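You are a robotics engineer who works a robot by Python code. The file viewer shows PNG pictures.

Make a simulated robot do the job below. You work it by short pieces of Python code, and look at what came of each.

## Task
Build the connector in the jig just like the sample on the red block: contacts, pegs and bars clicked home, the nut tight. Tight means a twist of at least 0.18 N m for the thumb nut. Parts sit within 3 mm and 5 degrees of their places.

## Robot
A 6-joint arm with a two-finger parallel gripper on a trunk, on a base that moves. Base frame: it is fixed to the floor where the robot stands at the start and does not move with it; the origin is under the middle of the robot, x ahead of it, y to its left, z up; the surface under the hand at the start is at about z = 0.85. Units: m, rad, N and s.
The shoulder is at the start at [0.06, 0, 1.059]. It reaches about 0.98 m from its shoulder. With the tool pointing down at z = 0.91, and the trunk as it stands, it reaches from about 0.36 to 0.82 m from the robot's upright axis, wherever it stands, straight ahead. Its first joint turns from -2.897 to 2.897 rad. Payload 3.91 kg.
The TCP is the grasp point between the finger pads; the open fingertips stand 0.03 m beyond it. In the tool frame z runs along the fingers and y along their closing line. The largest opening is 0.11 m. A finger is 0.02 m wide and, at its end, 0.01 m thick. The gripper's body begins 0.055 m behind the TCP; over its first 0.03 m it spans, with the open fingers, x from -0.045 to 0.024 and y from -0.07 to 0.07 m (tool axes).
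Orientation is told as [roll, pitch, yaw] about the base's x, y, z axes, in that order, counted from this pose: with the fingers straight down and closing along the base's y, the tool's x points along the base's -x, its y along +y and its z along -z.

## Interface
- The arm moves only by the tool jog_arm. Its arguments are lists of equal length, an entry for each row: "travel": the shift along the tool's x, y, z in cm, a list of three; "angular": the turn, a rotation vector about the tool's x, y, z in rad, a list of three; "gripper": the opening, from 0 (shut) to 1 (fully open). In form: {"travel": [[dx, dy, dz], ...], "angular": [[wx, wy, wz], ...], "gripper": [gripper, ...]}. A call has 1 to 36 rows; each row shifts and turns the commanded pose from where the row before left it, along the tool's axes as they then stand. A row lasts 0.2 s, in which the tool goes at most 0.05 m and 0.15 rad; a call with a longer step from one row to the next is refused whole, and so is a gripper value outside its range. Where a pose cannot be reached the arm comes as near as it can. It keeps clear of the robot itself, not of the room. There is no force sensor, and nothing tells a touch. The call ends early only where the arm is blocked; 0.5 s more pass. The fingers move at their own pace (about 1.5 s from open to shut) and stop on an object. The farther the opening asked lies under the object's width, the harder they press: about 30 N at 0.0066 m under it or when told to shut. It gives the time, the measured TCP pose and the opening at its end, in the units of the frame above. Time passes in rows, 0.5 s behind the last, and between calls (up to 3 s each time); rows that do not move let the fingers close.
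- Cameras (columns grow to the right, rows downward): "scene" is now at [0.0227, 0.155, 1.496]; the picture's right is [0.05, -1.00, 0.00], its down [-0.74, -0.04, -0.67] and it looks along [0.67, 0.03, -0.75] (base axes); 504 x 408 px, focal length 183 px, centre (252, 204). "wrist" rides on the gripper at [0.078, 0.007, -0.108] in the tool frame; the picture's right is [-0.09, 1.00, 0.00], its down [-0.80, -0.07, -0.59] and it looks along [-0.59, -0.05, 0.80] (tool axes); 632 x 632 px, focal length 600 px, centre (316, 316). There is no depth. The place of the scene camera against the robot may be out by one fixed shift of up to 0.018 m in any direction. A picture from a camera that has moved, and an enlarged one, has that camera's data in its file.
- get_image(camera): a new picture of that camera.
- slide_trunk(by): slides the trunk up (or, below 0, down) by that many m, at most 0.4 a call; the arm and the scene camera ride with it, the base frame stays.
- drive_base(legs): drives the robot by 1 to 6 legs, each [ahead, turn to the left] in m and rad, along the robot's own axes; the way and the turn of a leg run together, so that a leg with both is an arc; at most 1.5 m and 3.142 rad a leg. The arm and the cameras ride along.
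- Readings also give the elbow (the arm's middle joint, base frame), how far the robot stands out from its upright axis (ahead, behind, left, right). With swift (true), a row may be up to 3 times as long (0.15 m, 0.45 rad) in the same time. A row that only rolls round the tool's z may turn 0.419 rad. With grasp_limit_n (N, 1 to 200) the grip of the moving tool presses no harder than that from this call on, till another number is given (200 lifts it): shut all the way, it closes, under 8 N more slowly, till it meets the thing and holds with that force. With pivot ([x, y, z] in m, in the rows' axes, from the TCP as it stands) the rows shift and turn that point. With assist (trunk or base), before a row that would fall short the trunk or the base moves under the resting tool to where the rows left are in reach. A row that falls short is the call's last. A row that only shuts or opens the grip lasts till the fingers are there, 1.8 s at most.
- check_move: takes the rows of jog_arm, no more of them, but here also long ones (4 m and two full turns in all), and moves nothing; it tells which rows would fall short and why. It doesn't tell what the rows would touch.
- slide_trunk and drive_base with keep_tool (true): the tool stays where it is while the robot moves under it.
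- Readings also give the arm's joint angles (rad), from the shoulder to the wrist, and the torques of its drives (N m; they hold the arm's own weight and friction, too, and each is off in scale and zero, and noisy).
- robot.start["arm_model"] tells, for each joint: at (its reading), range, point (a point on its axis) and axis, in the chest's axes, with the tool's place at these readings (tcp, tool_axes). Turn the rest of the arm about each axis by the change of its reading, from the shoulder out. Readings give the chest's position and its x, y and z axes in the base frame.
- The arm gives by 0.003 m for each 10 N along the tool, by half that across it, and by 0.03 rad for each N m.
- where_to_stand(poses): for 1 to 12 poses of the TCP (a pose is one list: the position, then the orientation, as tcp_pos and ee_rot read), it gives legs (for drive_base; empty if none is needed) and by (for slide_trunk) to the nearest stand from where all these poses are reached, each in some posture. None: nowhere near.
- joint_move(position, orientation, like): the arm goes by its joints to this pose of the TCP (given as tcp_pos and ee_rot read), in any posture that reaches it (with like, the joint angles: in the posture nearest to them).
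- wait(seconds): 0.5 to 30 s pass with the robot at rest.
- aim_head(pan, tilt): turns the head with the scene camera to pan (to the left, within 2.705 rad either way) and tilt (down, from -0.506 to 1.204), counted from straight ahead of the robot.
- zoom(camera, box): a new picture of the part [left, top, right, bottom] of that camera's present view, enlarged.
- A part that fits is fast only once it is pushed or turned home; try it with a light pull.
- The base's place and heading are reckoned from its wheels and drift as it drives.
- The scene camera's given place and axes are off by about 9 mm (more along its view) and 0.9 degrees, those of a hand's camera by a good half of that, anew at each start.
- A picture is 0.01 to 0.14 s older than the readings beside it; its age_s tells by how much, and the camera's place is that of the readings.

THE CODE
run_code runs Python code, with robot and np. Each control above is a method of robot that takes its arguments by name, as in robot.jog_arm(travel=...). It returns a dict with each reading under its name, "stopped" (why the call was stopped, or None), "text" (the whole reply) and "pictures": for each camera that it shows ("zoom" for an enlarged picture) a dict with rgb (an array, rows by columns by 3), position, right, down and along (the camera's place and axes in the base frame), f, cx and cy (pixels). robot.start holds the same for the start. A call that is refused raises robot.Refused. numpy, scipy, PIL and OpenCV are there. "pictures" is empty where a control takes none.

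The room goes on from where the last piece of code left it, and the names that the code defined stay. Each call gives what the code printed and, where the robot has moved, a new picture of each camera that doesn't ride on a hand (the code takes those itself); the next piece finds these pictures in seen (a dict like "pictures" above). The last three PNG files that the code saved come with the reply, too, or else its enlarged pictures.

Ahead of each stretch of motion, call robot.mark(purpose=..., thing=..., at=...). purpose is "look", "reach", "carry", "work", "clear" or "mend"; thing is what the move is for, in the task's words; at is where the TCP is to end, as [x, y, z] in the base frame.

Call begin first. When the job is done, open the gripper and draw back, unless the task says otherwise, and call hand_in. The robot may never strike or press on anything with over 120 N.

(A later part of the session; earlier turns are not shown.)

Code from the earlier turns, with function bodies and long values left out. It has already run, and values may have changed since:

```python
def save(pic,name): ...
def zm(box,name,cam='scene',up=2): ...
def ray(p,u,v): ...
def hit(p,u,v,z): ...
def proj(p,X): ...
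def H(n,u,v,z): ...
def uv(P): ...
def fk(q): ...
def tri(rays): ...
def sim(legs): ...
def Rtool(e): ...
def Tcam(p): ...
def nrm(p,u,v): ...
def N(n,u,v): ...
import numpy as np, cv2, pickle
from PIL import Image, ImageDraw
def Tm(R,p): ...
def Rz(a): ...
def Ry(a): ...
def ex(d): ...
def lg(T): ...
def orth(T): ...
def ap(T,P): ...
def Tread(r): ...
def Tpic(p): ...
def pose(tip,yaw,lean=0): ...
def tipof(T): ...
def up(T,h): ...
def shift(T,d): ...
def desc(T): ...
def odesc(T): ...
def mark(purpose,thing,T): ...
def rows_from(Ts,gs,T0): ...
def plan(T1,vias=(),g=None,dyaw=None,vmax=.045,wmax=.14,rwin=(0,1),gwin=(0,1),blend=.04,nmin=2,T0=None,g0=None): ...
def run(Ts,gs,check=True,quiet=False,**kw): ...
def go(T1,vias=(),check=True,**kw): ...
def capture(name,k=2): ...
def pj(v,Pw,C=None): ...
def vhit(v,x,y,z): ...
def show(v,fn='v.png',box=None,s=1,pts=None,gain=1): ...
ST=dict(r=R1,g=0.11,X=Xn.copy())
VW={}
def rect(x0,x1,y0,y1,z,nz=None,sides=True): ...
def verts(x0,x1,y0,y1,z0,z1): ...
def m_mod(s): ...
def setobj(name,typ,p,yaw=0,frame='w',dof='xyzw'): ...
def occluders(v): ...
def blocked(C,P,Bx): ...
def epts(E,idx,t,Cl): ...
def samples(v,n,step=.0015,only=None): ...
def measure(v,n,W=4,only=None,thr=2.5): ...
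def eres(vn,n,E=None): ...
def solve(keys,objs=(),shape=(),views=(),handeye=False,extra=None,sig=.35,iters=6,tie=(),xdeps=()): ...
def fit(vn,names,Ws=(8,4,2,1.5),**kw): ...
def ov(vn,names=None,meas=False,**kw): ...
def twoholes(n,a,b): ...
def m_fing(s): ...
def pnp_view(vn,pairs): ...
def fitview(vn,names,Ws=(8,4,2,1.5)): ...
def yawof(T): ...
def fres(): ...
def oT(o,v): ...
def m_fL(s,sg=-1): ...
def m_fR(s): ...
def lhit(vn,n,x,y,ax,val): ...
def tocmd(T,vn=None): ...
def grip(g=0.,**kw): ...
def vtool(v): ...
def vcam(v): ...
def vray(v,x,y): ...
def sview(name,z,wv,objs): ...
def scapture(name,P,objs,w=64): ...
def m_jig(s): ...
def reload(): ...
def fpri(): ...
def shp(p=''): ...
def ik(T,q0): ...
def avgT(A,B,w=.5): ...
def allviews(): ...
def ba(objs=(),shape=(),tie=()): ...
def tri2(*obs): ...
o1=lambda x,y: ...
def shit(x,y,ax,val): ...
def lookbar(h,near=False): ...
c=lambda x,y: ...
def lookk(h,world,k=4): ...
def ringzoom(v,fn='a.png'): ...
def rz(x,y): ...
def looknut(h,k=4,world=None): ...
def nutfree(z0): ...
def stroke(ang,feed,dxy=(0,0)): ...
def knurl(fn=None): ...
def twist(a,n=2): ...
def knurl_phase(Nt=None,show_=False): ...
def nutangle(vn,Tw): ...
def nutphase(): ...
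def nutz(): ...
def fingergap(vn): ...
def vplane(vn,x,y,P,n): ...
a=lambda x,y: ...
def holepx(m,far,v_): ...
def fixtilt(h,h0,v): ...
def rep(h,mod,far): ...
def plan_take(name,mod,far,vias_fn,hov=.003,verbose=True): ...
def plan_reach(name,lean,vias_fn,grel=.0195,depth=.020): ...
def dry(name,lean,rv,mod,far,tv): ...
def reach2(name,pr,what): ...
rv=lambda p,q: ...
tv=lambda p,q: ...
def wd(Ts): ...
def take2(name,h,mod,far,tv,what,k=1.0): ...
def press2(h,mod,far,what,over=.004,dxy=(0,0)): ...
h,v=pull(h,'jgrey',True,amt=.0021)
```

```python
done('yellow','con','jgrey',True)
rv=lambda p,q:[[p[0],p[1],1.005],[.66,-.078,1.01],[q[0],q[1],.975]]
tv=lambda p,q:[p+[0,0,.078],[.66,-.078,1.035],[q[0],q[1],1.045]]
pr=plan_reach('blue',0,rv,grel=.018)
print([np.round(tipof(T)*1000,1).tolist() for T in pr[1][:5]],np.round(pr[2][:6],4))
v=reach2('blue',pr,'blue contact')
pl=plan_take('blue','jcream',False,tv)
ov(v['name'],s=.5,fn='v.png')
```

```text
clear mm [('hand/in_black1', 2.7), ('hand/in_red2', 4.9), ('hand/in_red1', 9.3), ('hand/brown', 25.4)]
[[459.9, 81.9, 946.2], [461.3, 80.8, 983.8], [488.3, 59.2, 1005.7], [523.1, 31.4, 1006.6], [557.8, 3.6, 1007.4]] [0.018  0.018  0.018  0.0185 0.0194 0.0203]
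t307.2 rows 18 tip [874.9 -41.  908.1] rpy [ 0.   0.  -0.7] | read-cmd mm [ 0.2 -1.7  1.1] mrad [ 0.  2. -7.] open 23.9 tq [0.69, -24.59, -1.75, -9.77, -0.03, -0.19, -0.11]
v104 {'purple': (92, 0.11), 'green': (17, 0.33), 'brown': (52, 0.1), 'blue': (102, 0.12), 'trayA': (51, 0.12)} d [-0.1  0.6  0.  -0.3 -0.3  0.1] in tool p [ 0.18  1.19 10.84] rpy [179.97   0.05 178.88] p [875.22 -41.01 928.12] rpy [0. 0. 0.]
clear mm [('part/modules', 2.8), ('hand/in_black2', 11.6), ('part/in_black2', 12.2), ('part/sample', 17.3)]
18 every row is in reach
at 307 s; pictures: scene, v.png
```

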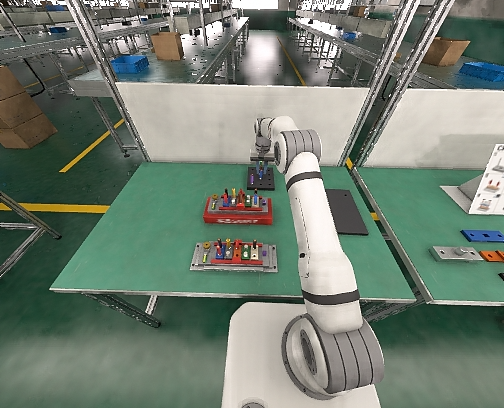

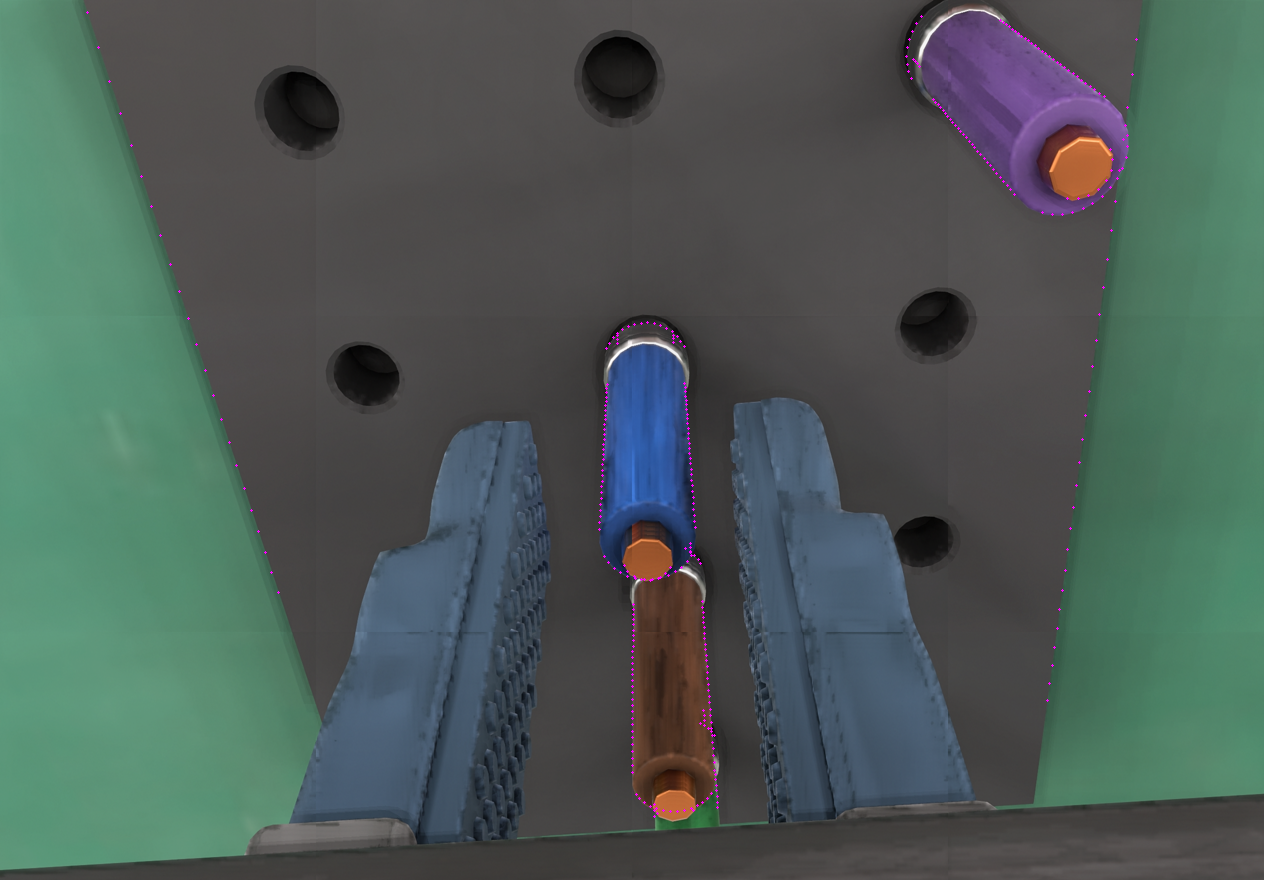

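```python
h,v=take2('blue','hcf0','jcream',False,tv,'blue contact')
ov(v['name'],s=.5,fn='v.png')
```

```text
clear mm [('part/modules', 2.8), ('hand/in_black2', 11.6), ('part/in_black2', 12.2), ('part/sample', 17.3)]
18 every row is in reach
t307.8 rows 2 tip [874.9 -39.8 908.1] rpy [ 0.   0.  -0.7] | read-cmd mm [ 0.1 -0.4  1.2] mrad [ 0.  2. -7.] open 10.2 tq [0.93, -24.08, -1.7, -9.89, 0.01, -0.2, -0.15]
t311.7 rows 18 tip [431.1  -9.1 953.6] rpy [-0.    0.05 -0.7 ] | read-cmd mm [ 0.2 -0.3  2.4] mrad [ 0.  1. -7.] open 10.1 tq [0.73, -7.72, -1.73, -7.21, -0.03, -0.22, -0.11]
v105 [(7, 0.15), (117, 0.3), (145, 0.3), (117, 0.72), (106, 0.1), {('v105', 'hcf1'): (97, 0.33)}] true-cmd [ 0.26 -0.87  2.03]
  in hand p [ 0.84  0.11 10.84] rpy [180.     0.05 180.  ] | top-hole [-0.4  -0.75 82.13] tip-hole [-0.38 -0.73  5.03]
at 312 s; pictures: scene, v.png
```

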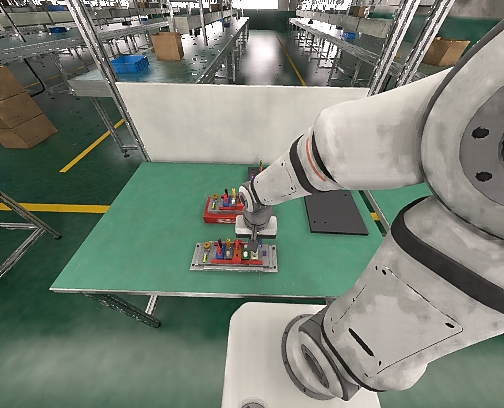

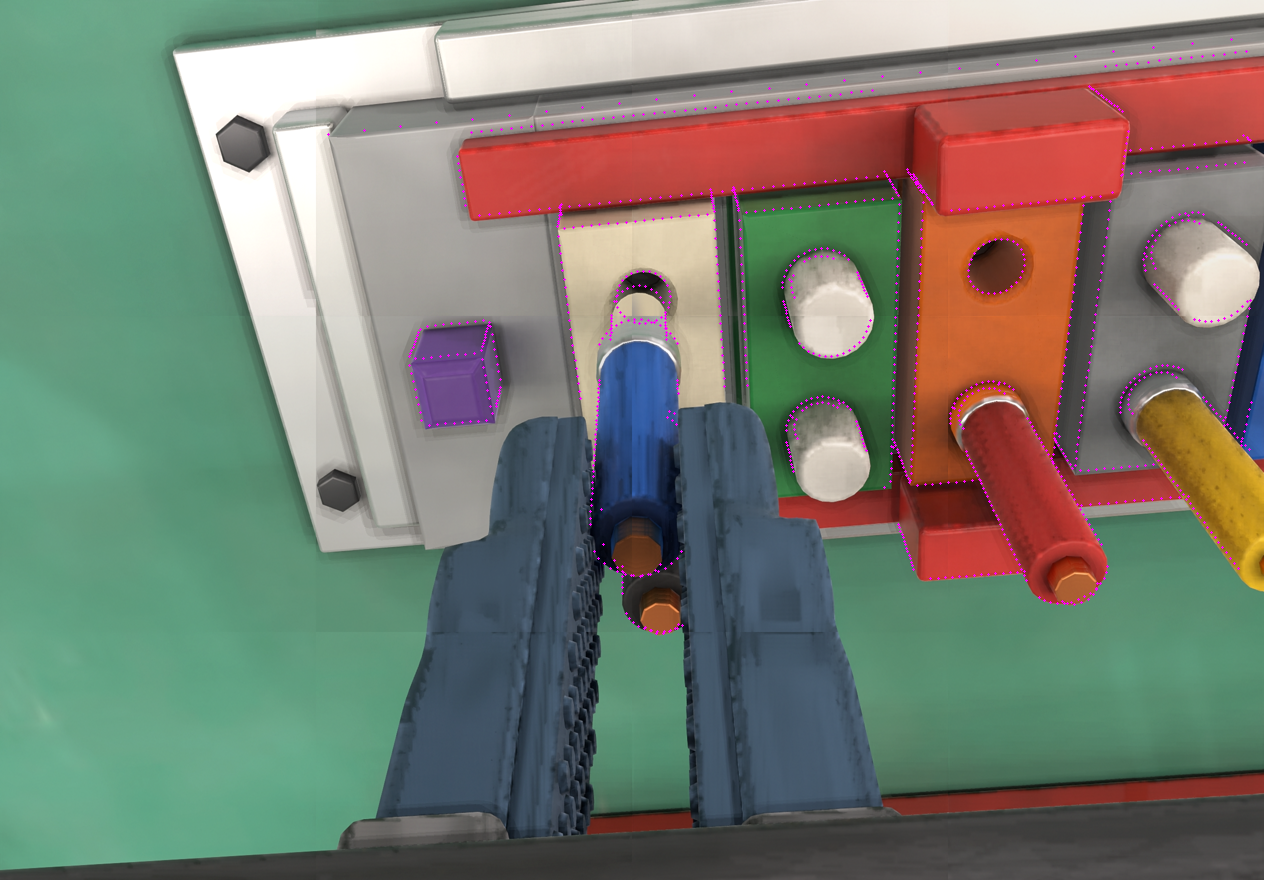

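```python
h,v=enter(h,'jcream',False)
h,v=press2(h,'jcream',False,'blue contact',over=.0036)
print(height(h,'jcream',False))
ov(v['name'],s=.5,fn='v.png')
```

```text
t313.0 rows 5 tip [431.5  -8.4 942.6] rpy [-0.    0.05 -0.7 ] | read-cmd mm [0.6 1.1 2.2] mrad [ 0.  1. -7.] open 10.1 tq [1.43, -8.26, -1.77, -6.7, 0.05, -0.18, -0.15]
v106 [(98, 0.38), (142, 0.27), (111, 0.67), (98, 0.1), {('v106', 'hcf2'): (87, 0.31)}] true-cmd [ 0.23 -0.87  1.59]
  in hand p [ 0.84  0.11 10.87] rpy [180.     0.05 180.  ] | top-hole [-0.04 -0.03 70.63] tip-hole [-0.06  0.01 -6.47]
t314.2 rows 5 tip [431.5  -8.4 925.4] rpy [-0.    0.05 -0.7 ] | read-cmd mm [-0.4 -0.8  5.9] mrad [ 0.  0. -7.] open 10.1 tq [0.73, -5.02, -1.72, -3.92, -0.11, -0.48, -0.07]
v107 [(86, 0.58), (135, 0.28), (96, 0.57), (85, 0.24), {('v107', 'hcf3'): (75, 0.33)}] true-cmd [-0.08 -0.82  5.74]
  in hand p [ 0.84  0.11 10.98] rpy [180.     0.05 180.  ] | top-hole [-0.38  0.02 57.44] tip-hole [ -0.3    0.07 -19.66]
0.0574428981439713
at 314 s; pictures: scene, v.png
```

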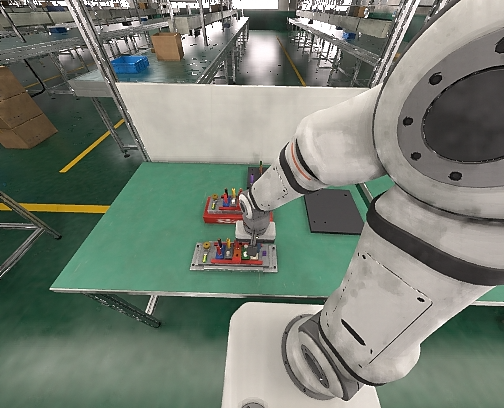

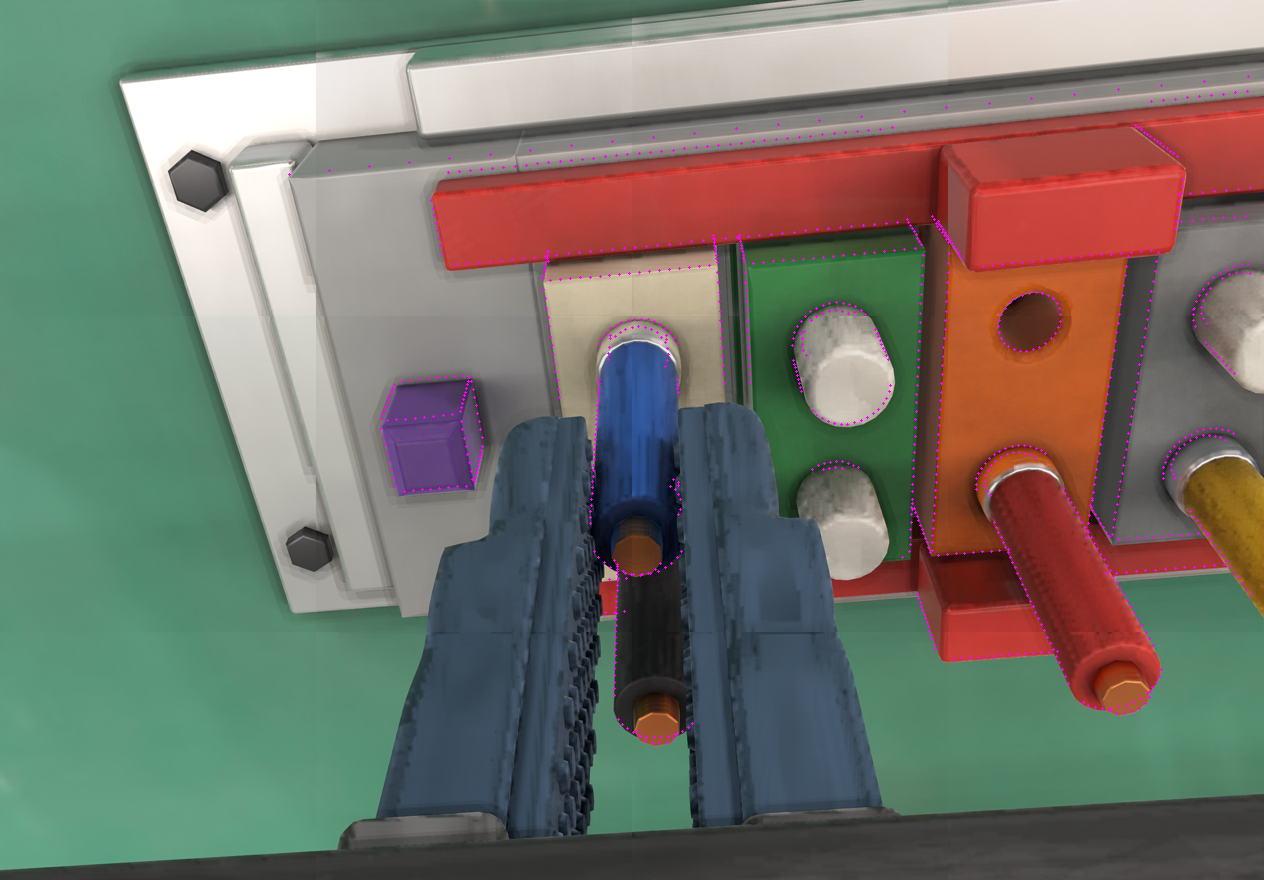

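```python
h,v=pull(h,'jcream',False,amt=.0021)
print(height(h,'jcream',False))
ov(v['name'],s=.5,fn='v.png')
```

```text
t315.0 rows 3 tip [431.5  -8.4 932.4] rpy [-0.    0.05 -0.7 ] | read-cmd mm [-0.9 -0.5 -0.7] mrad [ 0.  1. -7.] open 10.1 tq [1.1, -10.48, -1.74, -8.43, 0.0, -0.08, -0.13]
v108 [(87, 0.45), (137, 0.29), (99, 0.56), (85, 0.35), {('v108', 'hcf4'): (75, 0.38)}] true-cmd [-0.06 -0.79 -0.65]
  in hand p [ 0.84  0.11 10.92] rpy [180.     0.05 180.  ] | top-hole [-0.33  0.05 58.16] tip-hole [ -0.34   0.09 -18.94]
  pull: rose 0.71 mm; background px [ 0.2  -0.53]
0.05815706013647726
at 315 s; pictures: scene, v.png
```

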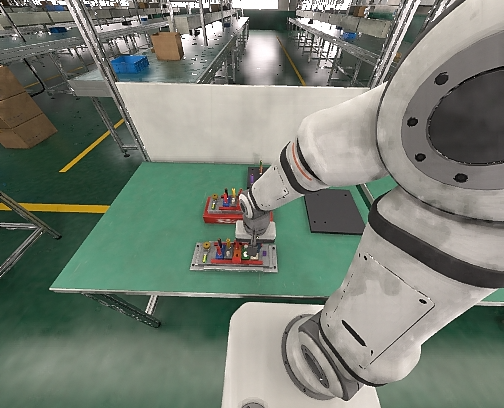

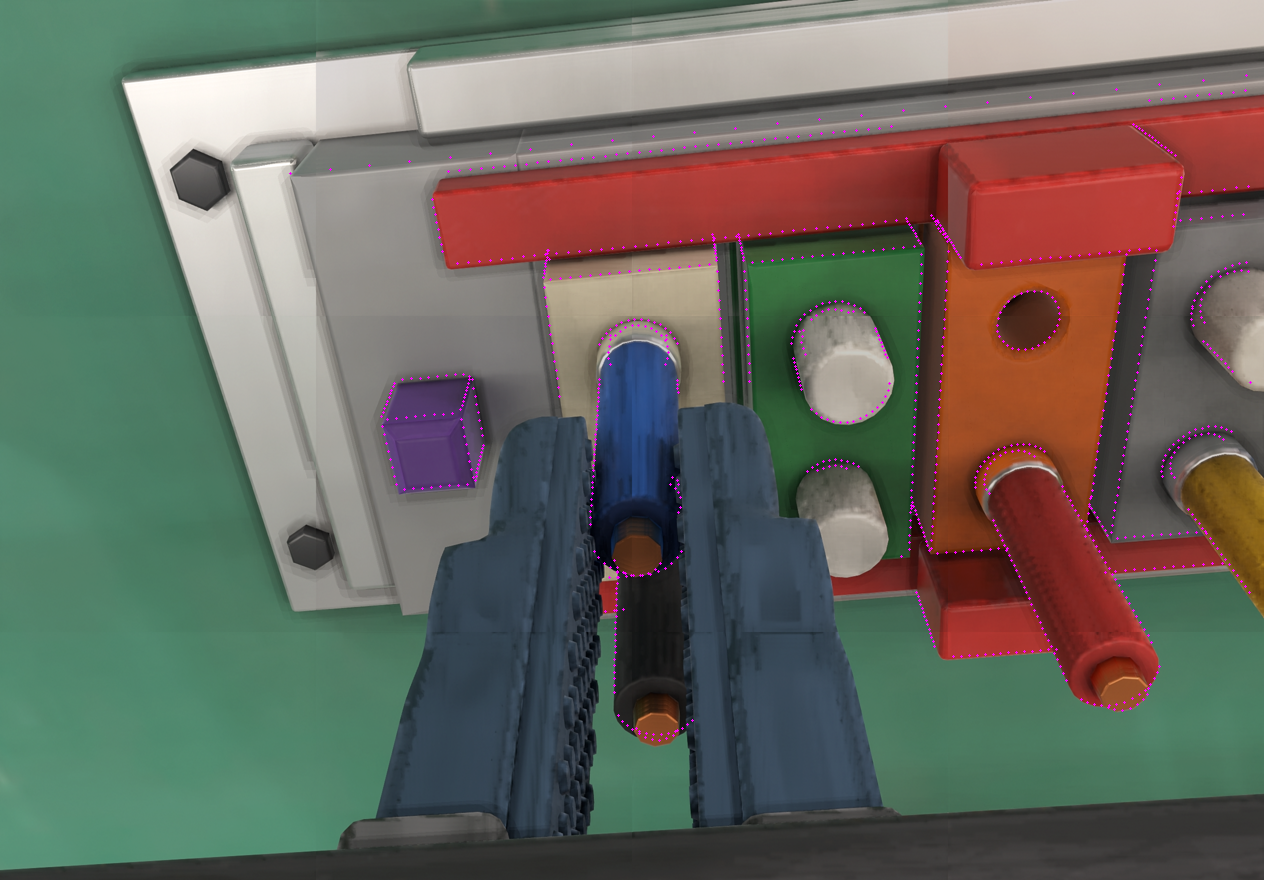

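```python
done('blue','con','jcream',False)
rv=lambda p,q:[[p[0],p[1],1.005],[.66,-.078,1.005],[q[0]-.007,q[1],.972]]
tv=lambda p,q:[p+[0,0,.072],[.82,-.055,1.018],[.66,-.078,1.035],[q[0],q[1],1.047]]
dry('brown',6,rv,'jorange',False,tv)
pr=plan_reach('brown',6,rv,grel=.02);print(wd(pr[1]),wd([up(pr[0],.05)]))
v=reach2('brown',pr,'brown contact')
pl=plan_take('brown','jorange',False,tv)
ov(v['name'],s=.5,fn='v.png')
```

```text
clear mm [('hand/in_black2', 11.8), ('hand/green', 24.9), ('hand/in_peg2', 26.6), ('hand/in_peg1', 29.3)]
clear mm [('part/modules', 3.0), ('part/handleN', 9.8), ('hand/in_red2', 11.9), ('part/in_red2', 13.3)]
lean 6 18 20 every row is in reach
clear mm [('hand/in_black2', 12.0), ('hand/green', 24.9), ('hand/in_peg2', 26.6), ('hand/in_peg1', 29.2)]
[0.325 0.733] [0.74 0.74]
t319.6 rows 19 tip [914.9 -41.5 908.1] rpy [ 0.  -6.  -0.7] | read-cmd mm [ 0.3 -0.5  1.6] mrad [3. 6. 1.] open 24.0 tq [0.87, -25.25, -1.67, -10.11, -0.01, -0.29, -0.12]
v109 {'green': (65, 0.37), 'brown': (99, 0.13), 'trayA': (55, 0.07)} d [ 0.1 -0.5  0.  -0.1 -0.3  0.1] in tool p [-1.97  1.23 11.58] rpy [179.88  -5.68 179.35] p [914.94 -41.46 928.11] rpy [0. 0. 0.]
clear mm [('part/modules', 3.0), ('part/handleN', 9.8), ('hand/in_red2', 12.6), ('part/in_red2', 12.9)]
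19 every row is in reach
at 320 s; pictures: scene, v.png
```

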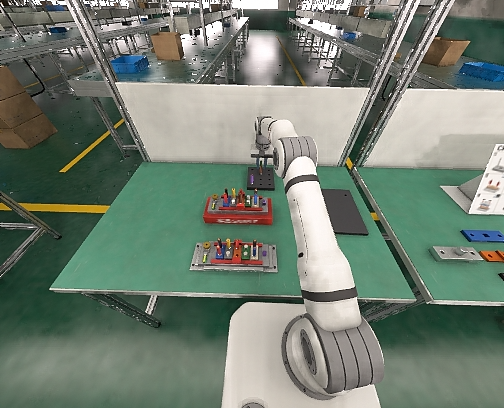

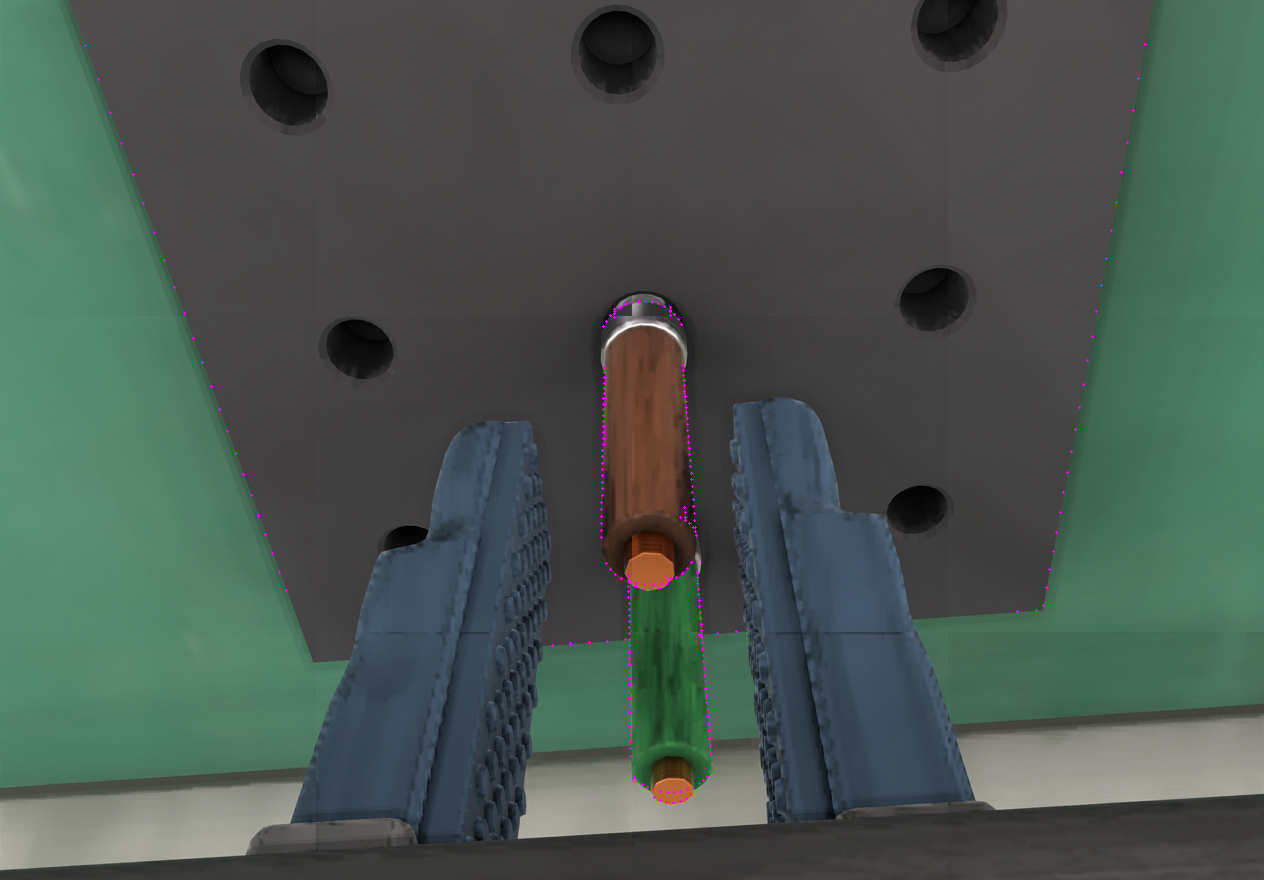

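```python
h,v=take2('brown','hcg0','jorange',False,tv,'brown contact',k=.85)
ov(v['name'],s=.5,fn='v.png')
```

```text
clear mm [('part/modules', 3.0), ('part/handleN', 9.8), ('hand/in_red2', 12.6), ('part/in_red2', 12.9)]
19 every row is in reach
t320.2 rows 2 tip [915.  -40.4 908.1] rpy [ 0.  -6.  -0.7] | read-cmd mm [ 0.8 -1.3  1.5] mrad [ 3.  1. -5.] open 9.8 tq [0.79, -24.74, -1.79, -10.83, -0.05, -0.27, -0.14]
t324.3 rows 19 tip [431.9  51.  954.4] rpy [ 0.   -5.68 -0.7 ] | read-cmd mm [0.9 1.3 0.9] mrad [-2.  0. -5.] open 9.7 tq [0.93, -8.55, -1.7, -7.23, -0.01, -0.3, -0.13]
v110 [(141, 0.24), (132, 0.36), (83, 0.22), (120, 0.84), (135, 0.19), {('v110', 'hcg1'): (99, 0.34)}] true-cmd [0.28 0.18 1.58]
  in hand p [-1.84 -0.05 11.58] rpy [180.    -5.68 180.  ] | top-hole [ 0.12  0.16 81.66] tip-hole [0.22 0.02 4.56]
at 324 s; pictures: scene, v.png
```

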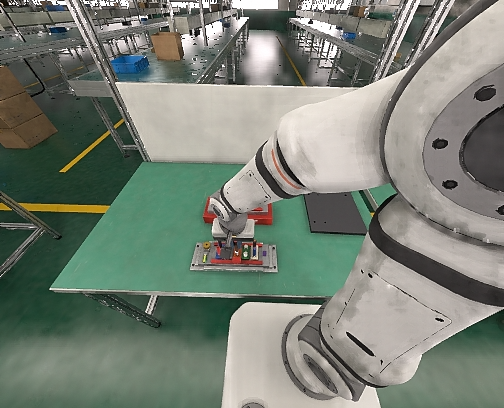

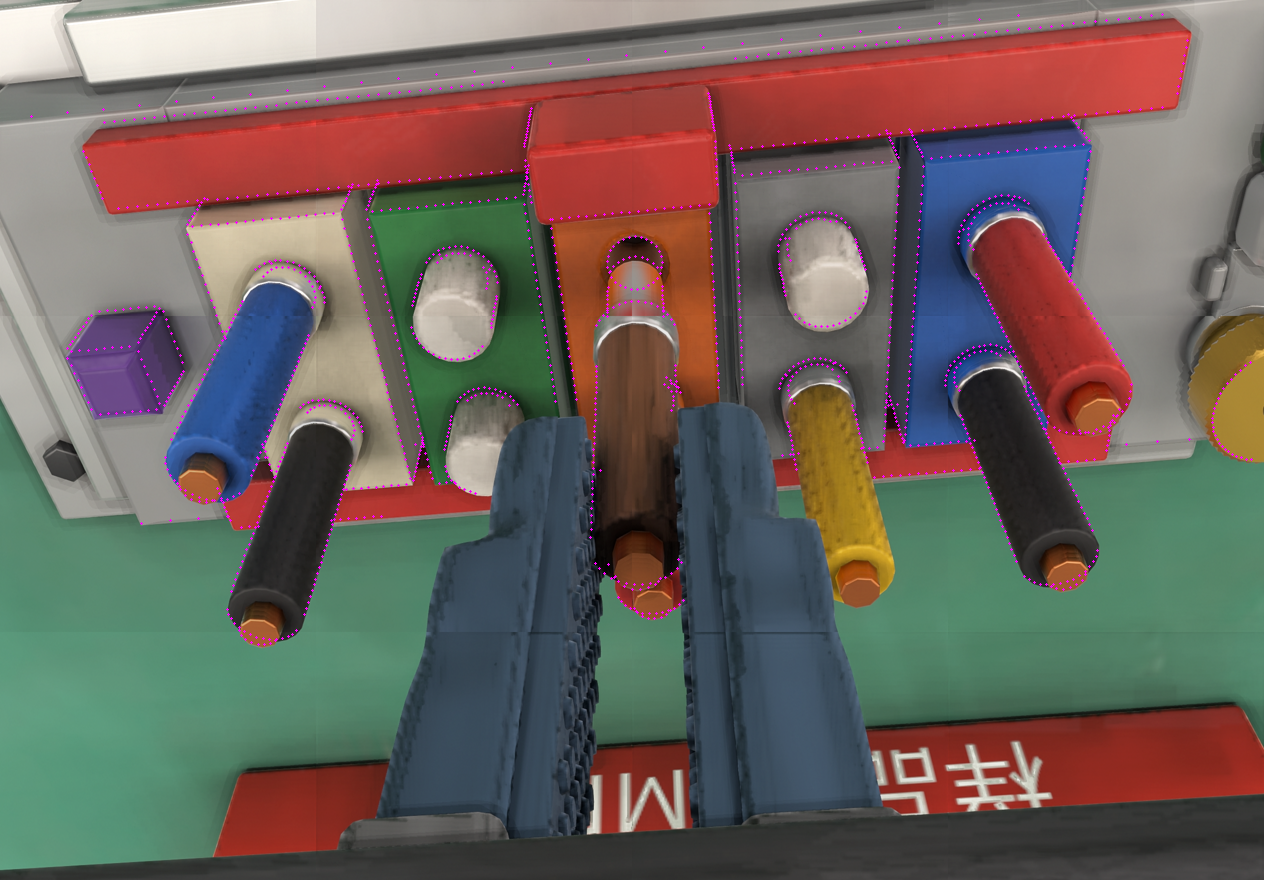

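```python
h,v=enter(h,'jorange',False)
h,v=press2(h,'jorange',False,'brown contact',over=.0037)
print(height(h,'jorange',False))
ov(v['name'],s=.5,fn='v.png')
```

```text
t325.8 rows 5 tip [431.7  50.9 943.9] rpy [ 0.   -5.68 -0.7 ] | read-cmd mm [0.5 0.2 0.9] mrad [-2. -2. -5.] open 9.8 tq [1.23, -8.1, -1.71, -7.16, 0.06, -0.08, -0.15]
v111 [(141, 0.19), (123, 0.23), (66, 0.7), (109, 0.84), (132, 0.22), {('v111', 'hcg2'): (88, 0.32)}] true-cmd [ 0.04 -0.16  1.99]
  in hand p [-1.84 -0.05 11.6 ] rpy [180.    -5.68 180.  ] | top-hole [-0.37 -0.21 71.49] tip-hole [-0.12 -0.27 -5.61]
t327.2 rows 5 tip [431.7  50.9 925.7] rpy [ 0.   -5.68 -0.7 ] | read-cmd mm [-1.2  1.2  5.2] mrad [-0. -7. -2.] open 9.7 tq [0.2, -5.93, -1.83, -3.41, 0.33, 0.07, -0.15]
v112 [(135, 0.3), (115, 0.29), (47, 0.91), (96, 0.87), (118, 0.27), {('v112', 'hcg3'): (73, 0.27)}] true-cmd [ 0.   -0.12  5.36]
  in hand p [-1.84 -0.05 11.66] rpy [180.    -5.68 180.  ] | top-hole [-0.49 -0.18 56.6 ] tip-hole [  0.13  -0.18 -20.49]
0.05660360175390966
at 327 s; pictures: scene, v.png
```

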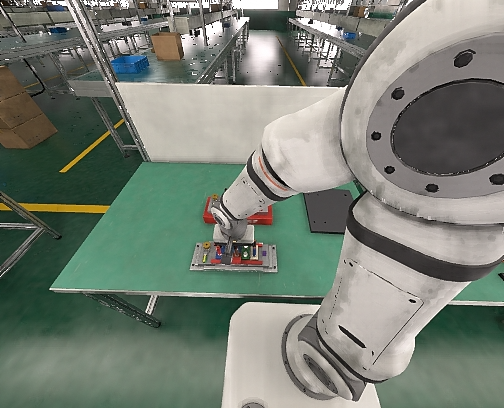

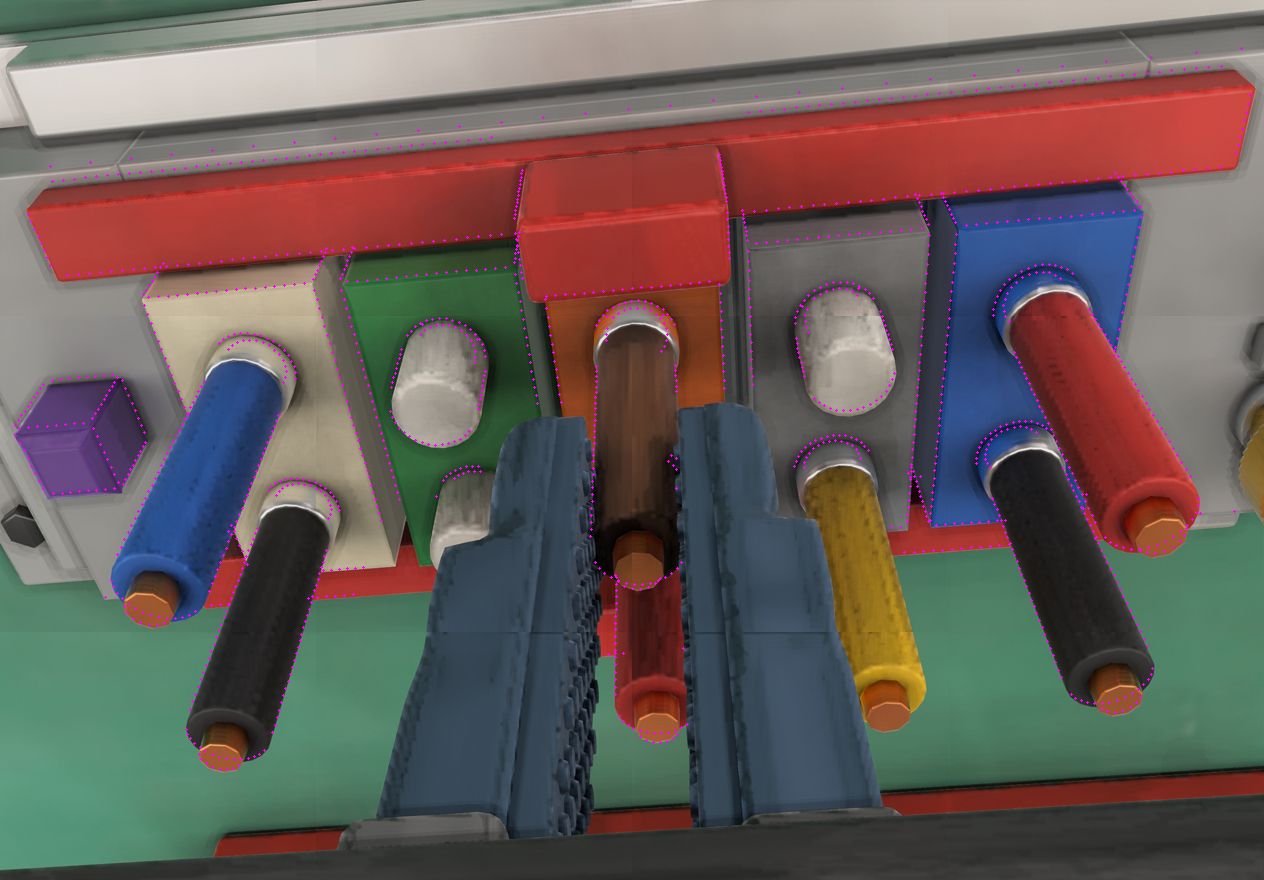

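```python
h,v=pull(h,'jorange',False,amt=.0022)
print(height(h,'jorange',False))
ov(v['name'],s=.5,fn='v.png')
```

```text
t328.0 rows 3 tip [431.7  50.9 932.4] rpy [ 0.   -5.68 -0.7 ] | read-cmd mm [ 0.3 -0.3 -0.2] mrad [ 6. -1. -3.] open 9.8 tq [1.91, -11.3, -1.72, -7.74, -0.16, 0.16, -0.16]
v113 [(134, 0.3), (115, 0.42), (42, 0.85), (94, 0.79), (116, 0.29), {('v113', 'hcg4'): (73, 0.37)}] true-cmd [ 0.31 -0.73 -0.68]
  in hand p [-1.84 -0.05 11.67] rpy [180.    -5.68 180.  ] | top-hole [-0.06 -0.89 57.32] tip-hole [  0.06  -0.47 -19.78]
  pull: rose 0.71 mm; background px [ 1.   -0.91]
0.057317864815341624
at 328 s; pictures: scene, v.png
```

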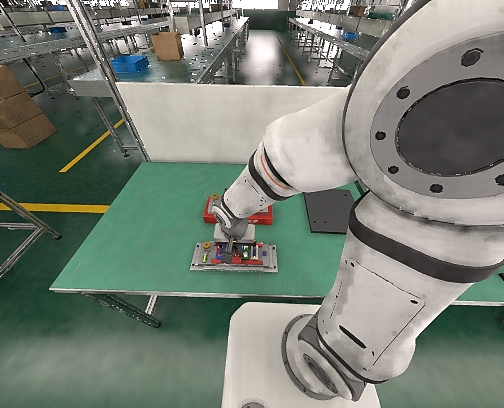

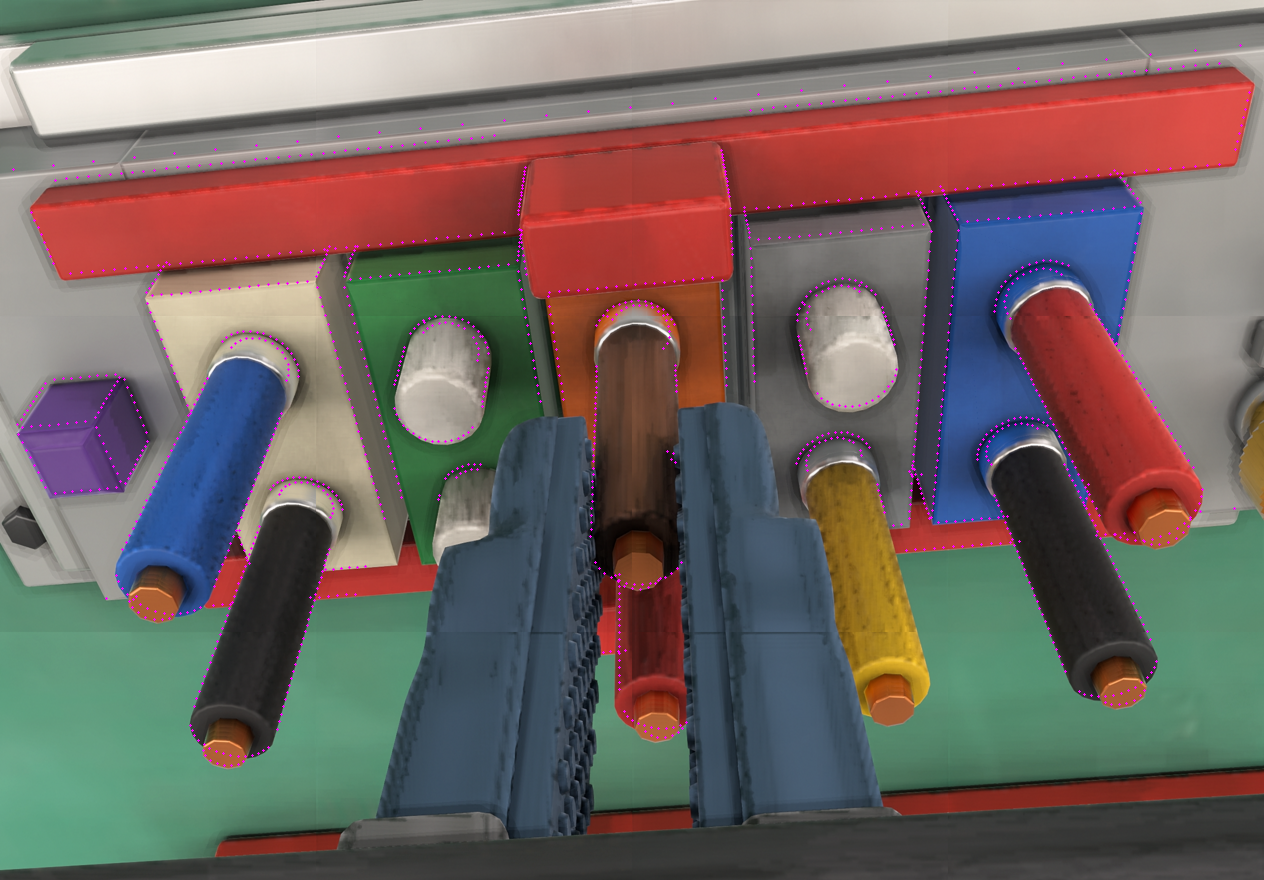

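```python
done('brown','con','jorange',False)
p=tipof(ST['cmd']);F=pose([.50,-.14,1.06],-.7,0)
Ts,gs=plan(F,[[p[0],p[1],1.02]],g0=.02,g=.08,gwin=(.3,1),rwin=(.25,1),blend=.04)
g_=ST['g'];ST['g']=.02;d=clearance(Ts,gs,skip=['in_brown']);ST['g']=g_;assert d>.004
mark('clear','finished connector',F);r=run([ST['cmd'].copy()]+Ts,[.02]+gs)
robot.wait(seconds=1.0)
z=robot.zoom(camera='scene',box=[186,170,286,278])['pictures']['zoom']
im=Image.fromarray(np.asarray(z['rgb']));print(im.size);im.resize((1000,1080),Image.BICUBIC).save('s.png')
a=robot.zoom(camera='scene',box=[196,180,280,232])['pictures']['zoom'];b=robot.zoom(camera='scene',box=[188,226,280,278])['pictures']['zoom']
A=Image.fromarray(np.asarray(a['rgb']));B=Image.fromarray(np.asarray(b['rgb']));print(A.size,B.size)
A=A.resize((1200,int(1200*A.height/A.width)),Image.BICUBIC);B=B.resize((1200,int(1200*B.height/B.width)),Image.BICUBIC)
C=Image.new('RGB',(1200,A.height+B.height));C.paste(A,(0,0));C.paste(B,(0,A.height));C.save('s2.png')
```

```text
clear mm [('hand/in_red2', 13.1), ('hand/in_yellow', 13.3), ('hand/in_peg2', 26.2), ('hand/in_peg3', 26.2)]
t330.7 rows 10 tip [ 500. -140. 1060.] rpy [ 0.   0.  -0.7] | read-cmd mm [-2.5 -0.   3.6] mrad [ 4. -0. -0.] open 79.7 tq [0.47, -6.39, -1.81, -9.54, -0.07, -0.23, -0.08]
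(504, 408)
(504, 408) (504, 408)
at 332 s; pictures: scene, s.png, s2.png
```

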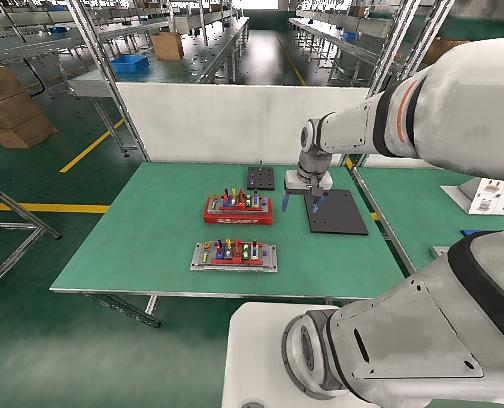

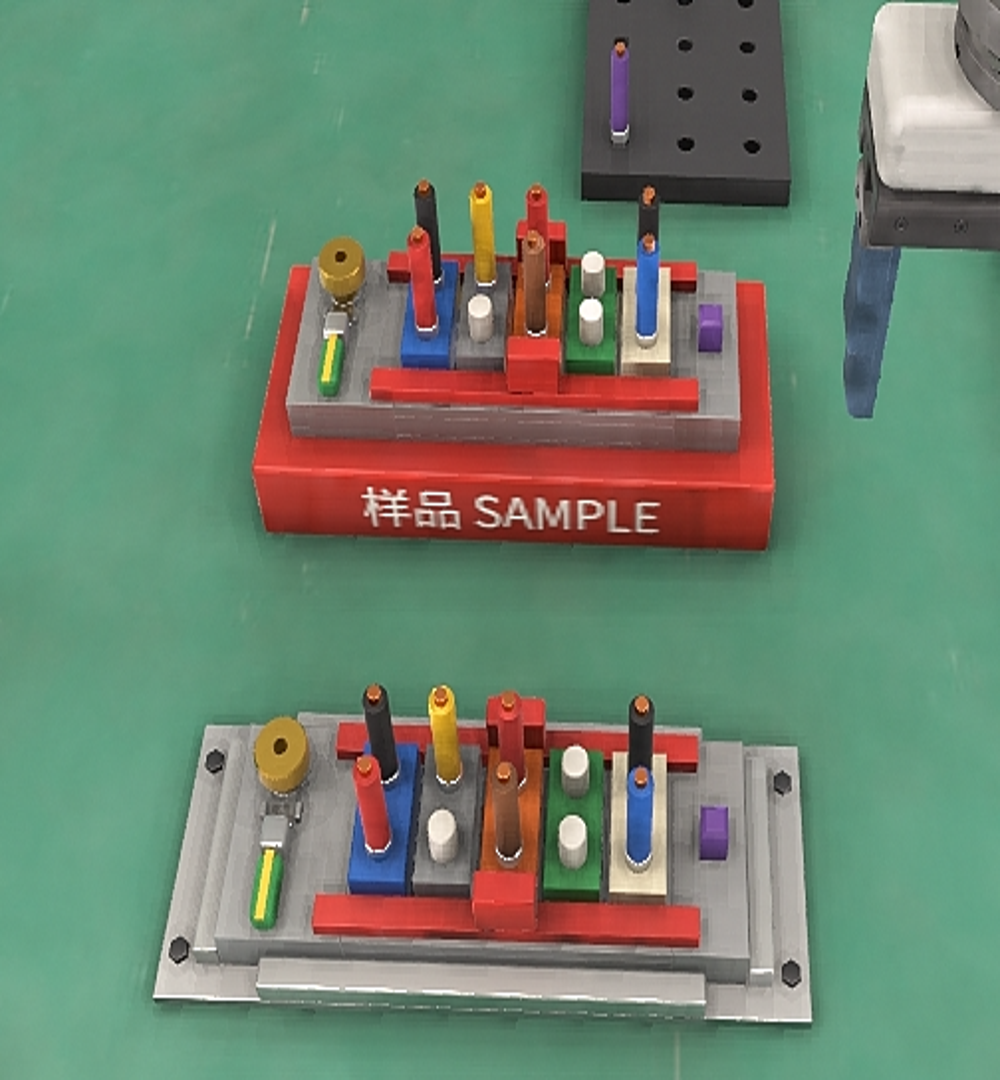

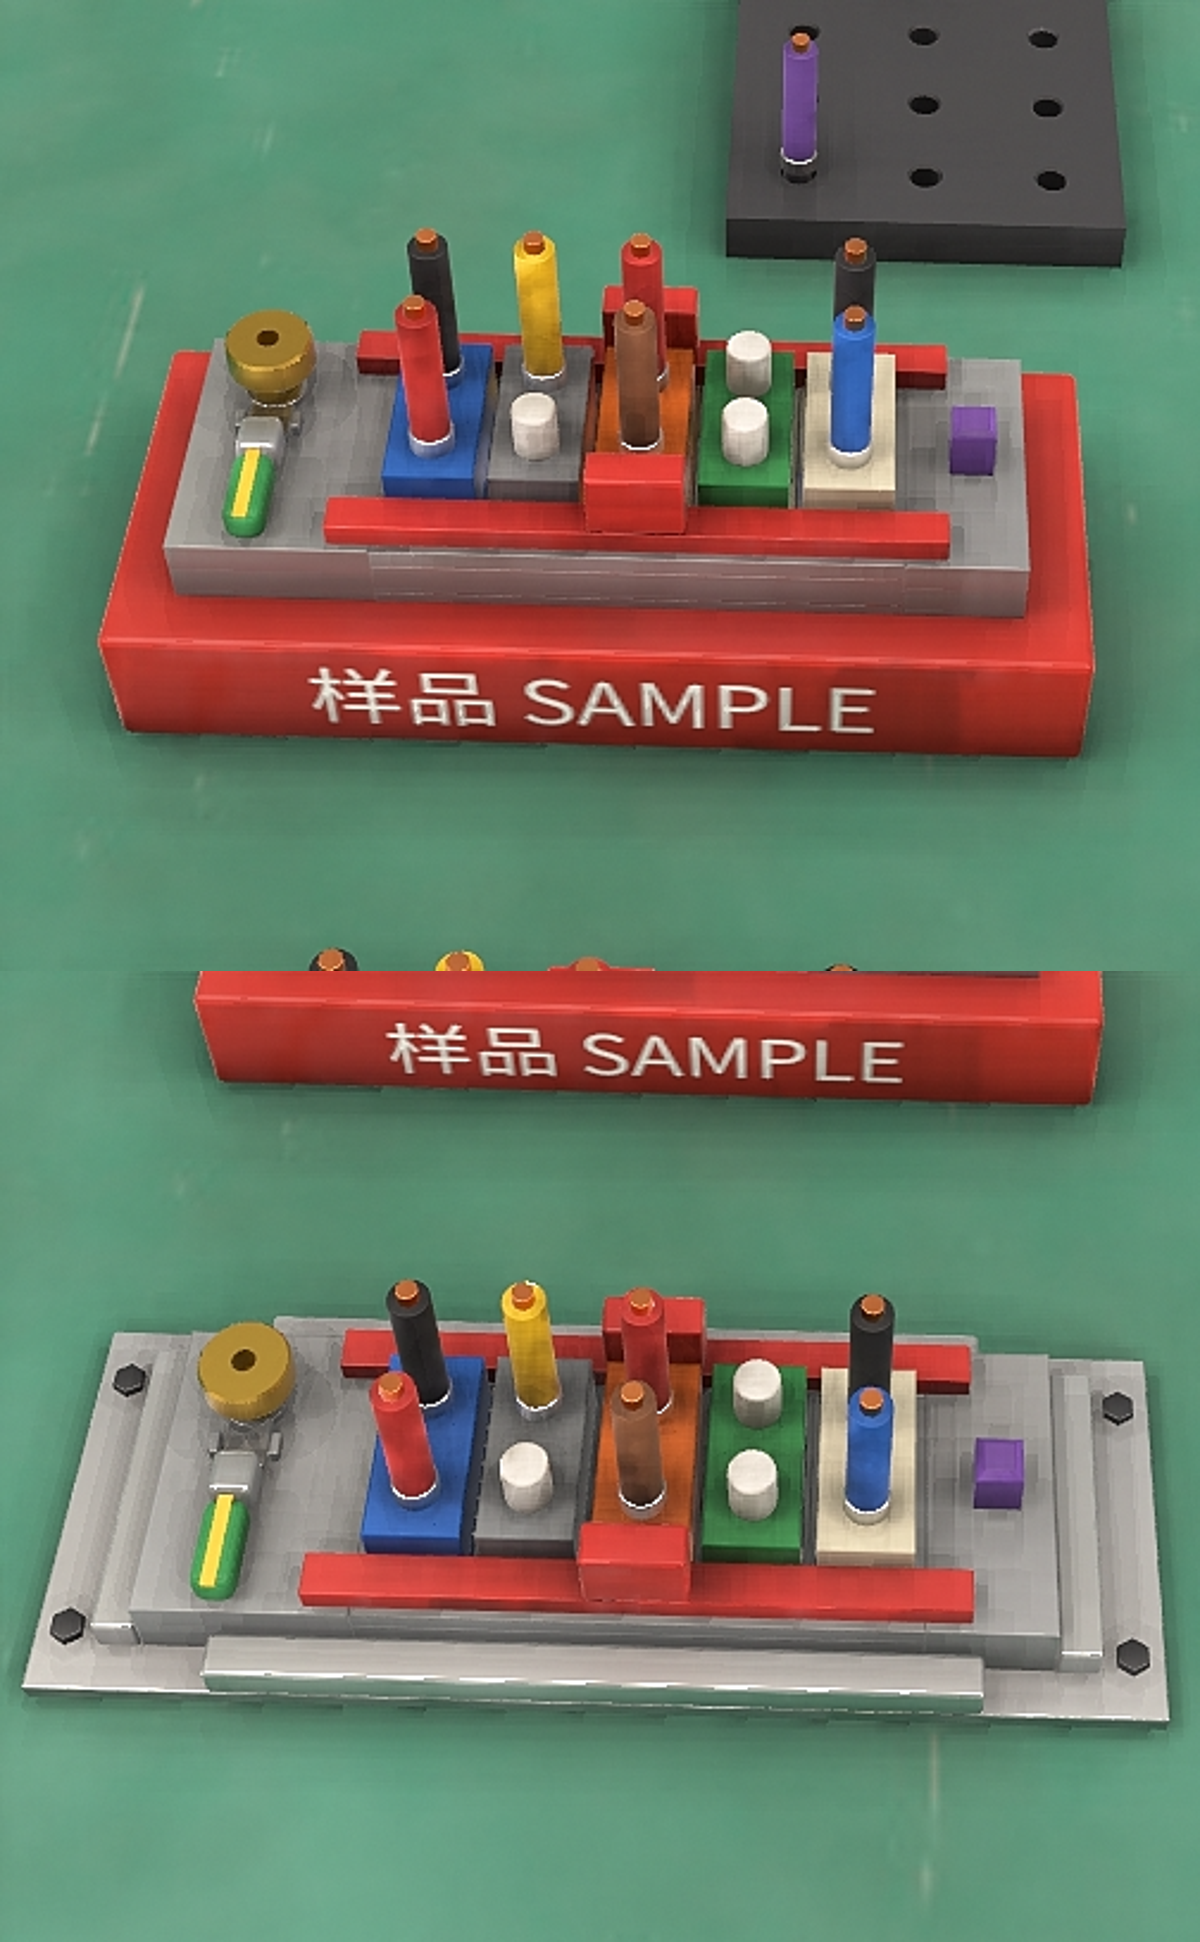

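```python
v=capture(nv(),2)
objs=jigobjs()
sv=scapture('sfin',Jp(0,.01,.03),objs,w=84)
ov('sfin',s=2.6,fn='s.png')
z=robot.zoom(camera='scene',box=[236,150,376,250])['pictures']['zoom']
im=Image.fromarray(np.asarray(z['rgb']));im.resize((im.width*2,im.height*2),Image.BICUBIC).save('s2.png')
show(v,s=.7,fn='v.png')
```

```text
at 332 s; pictures: s.png, s2.png, v.png
```

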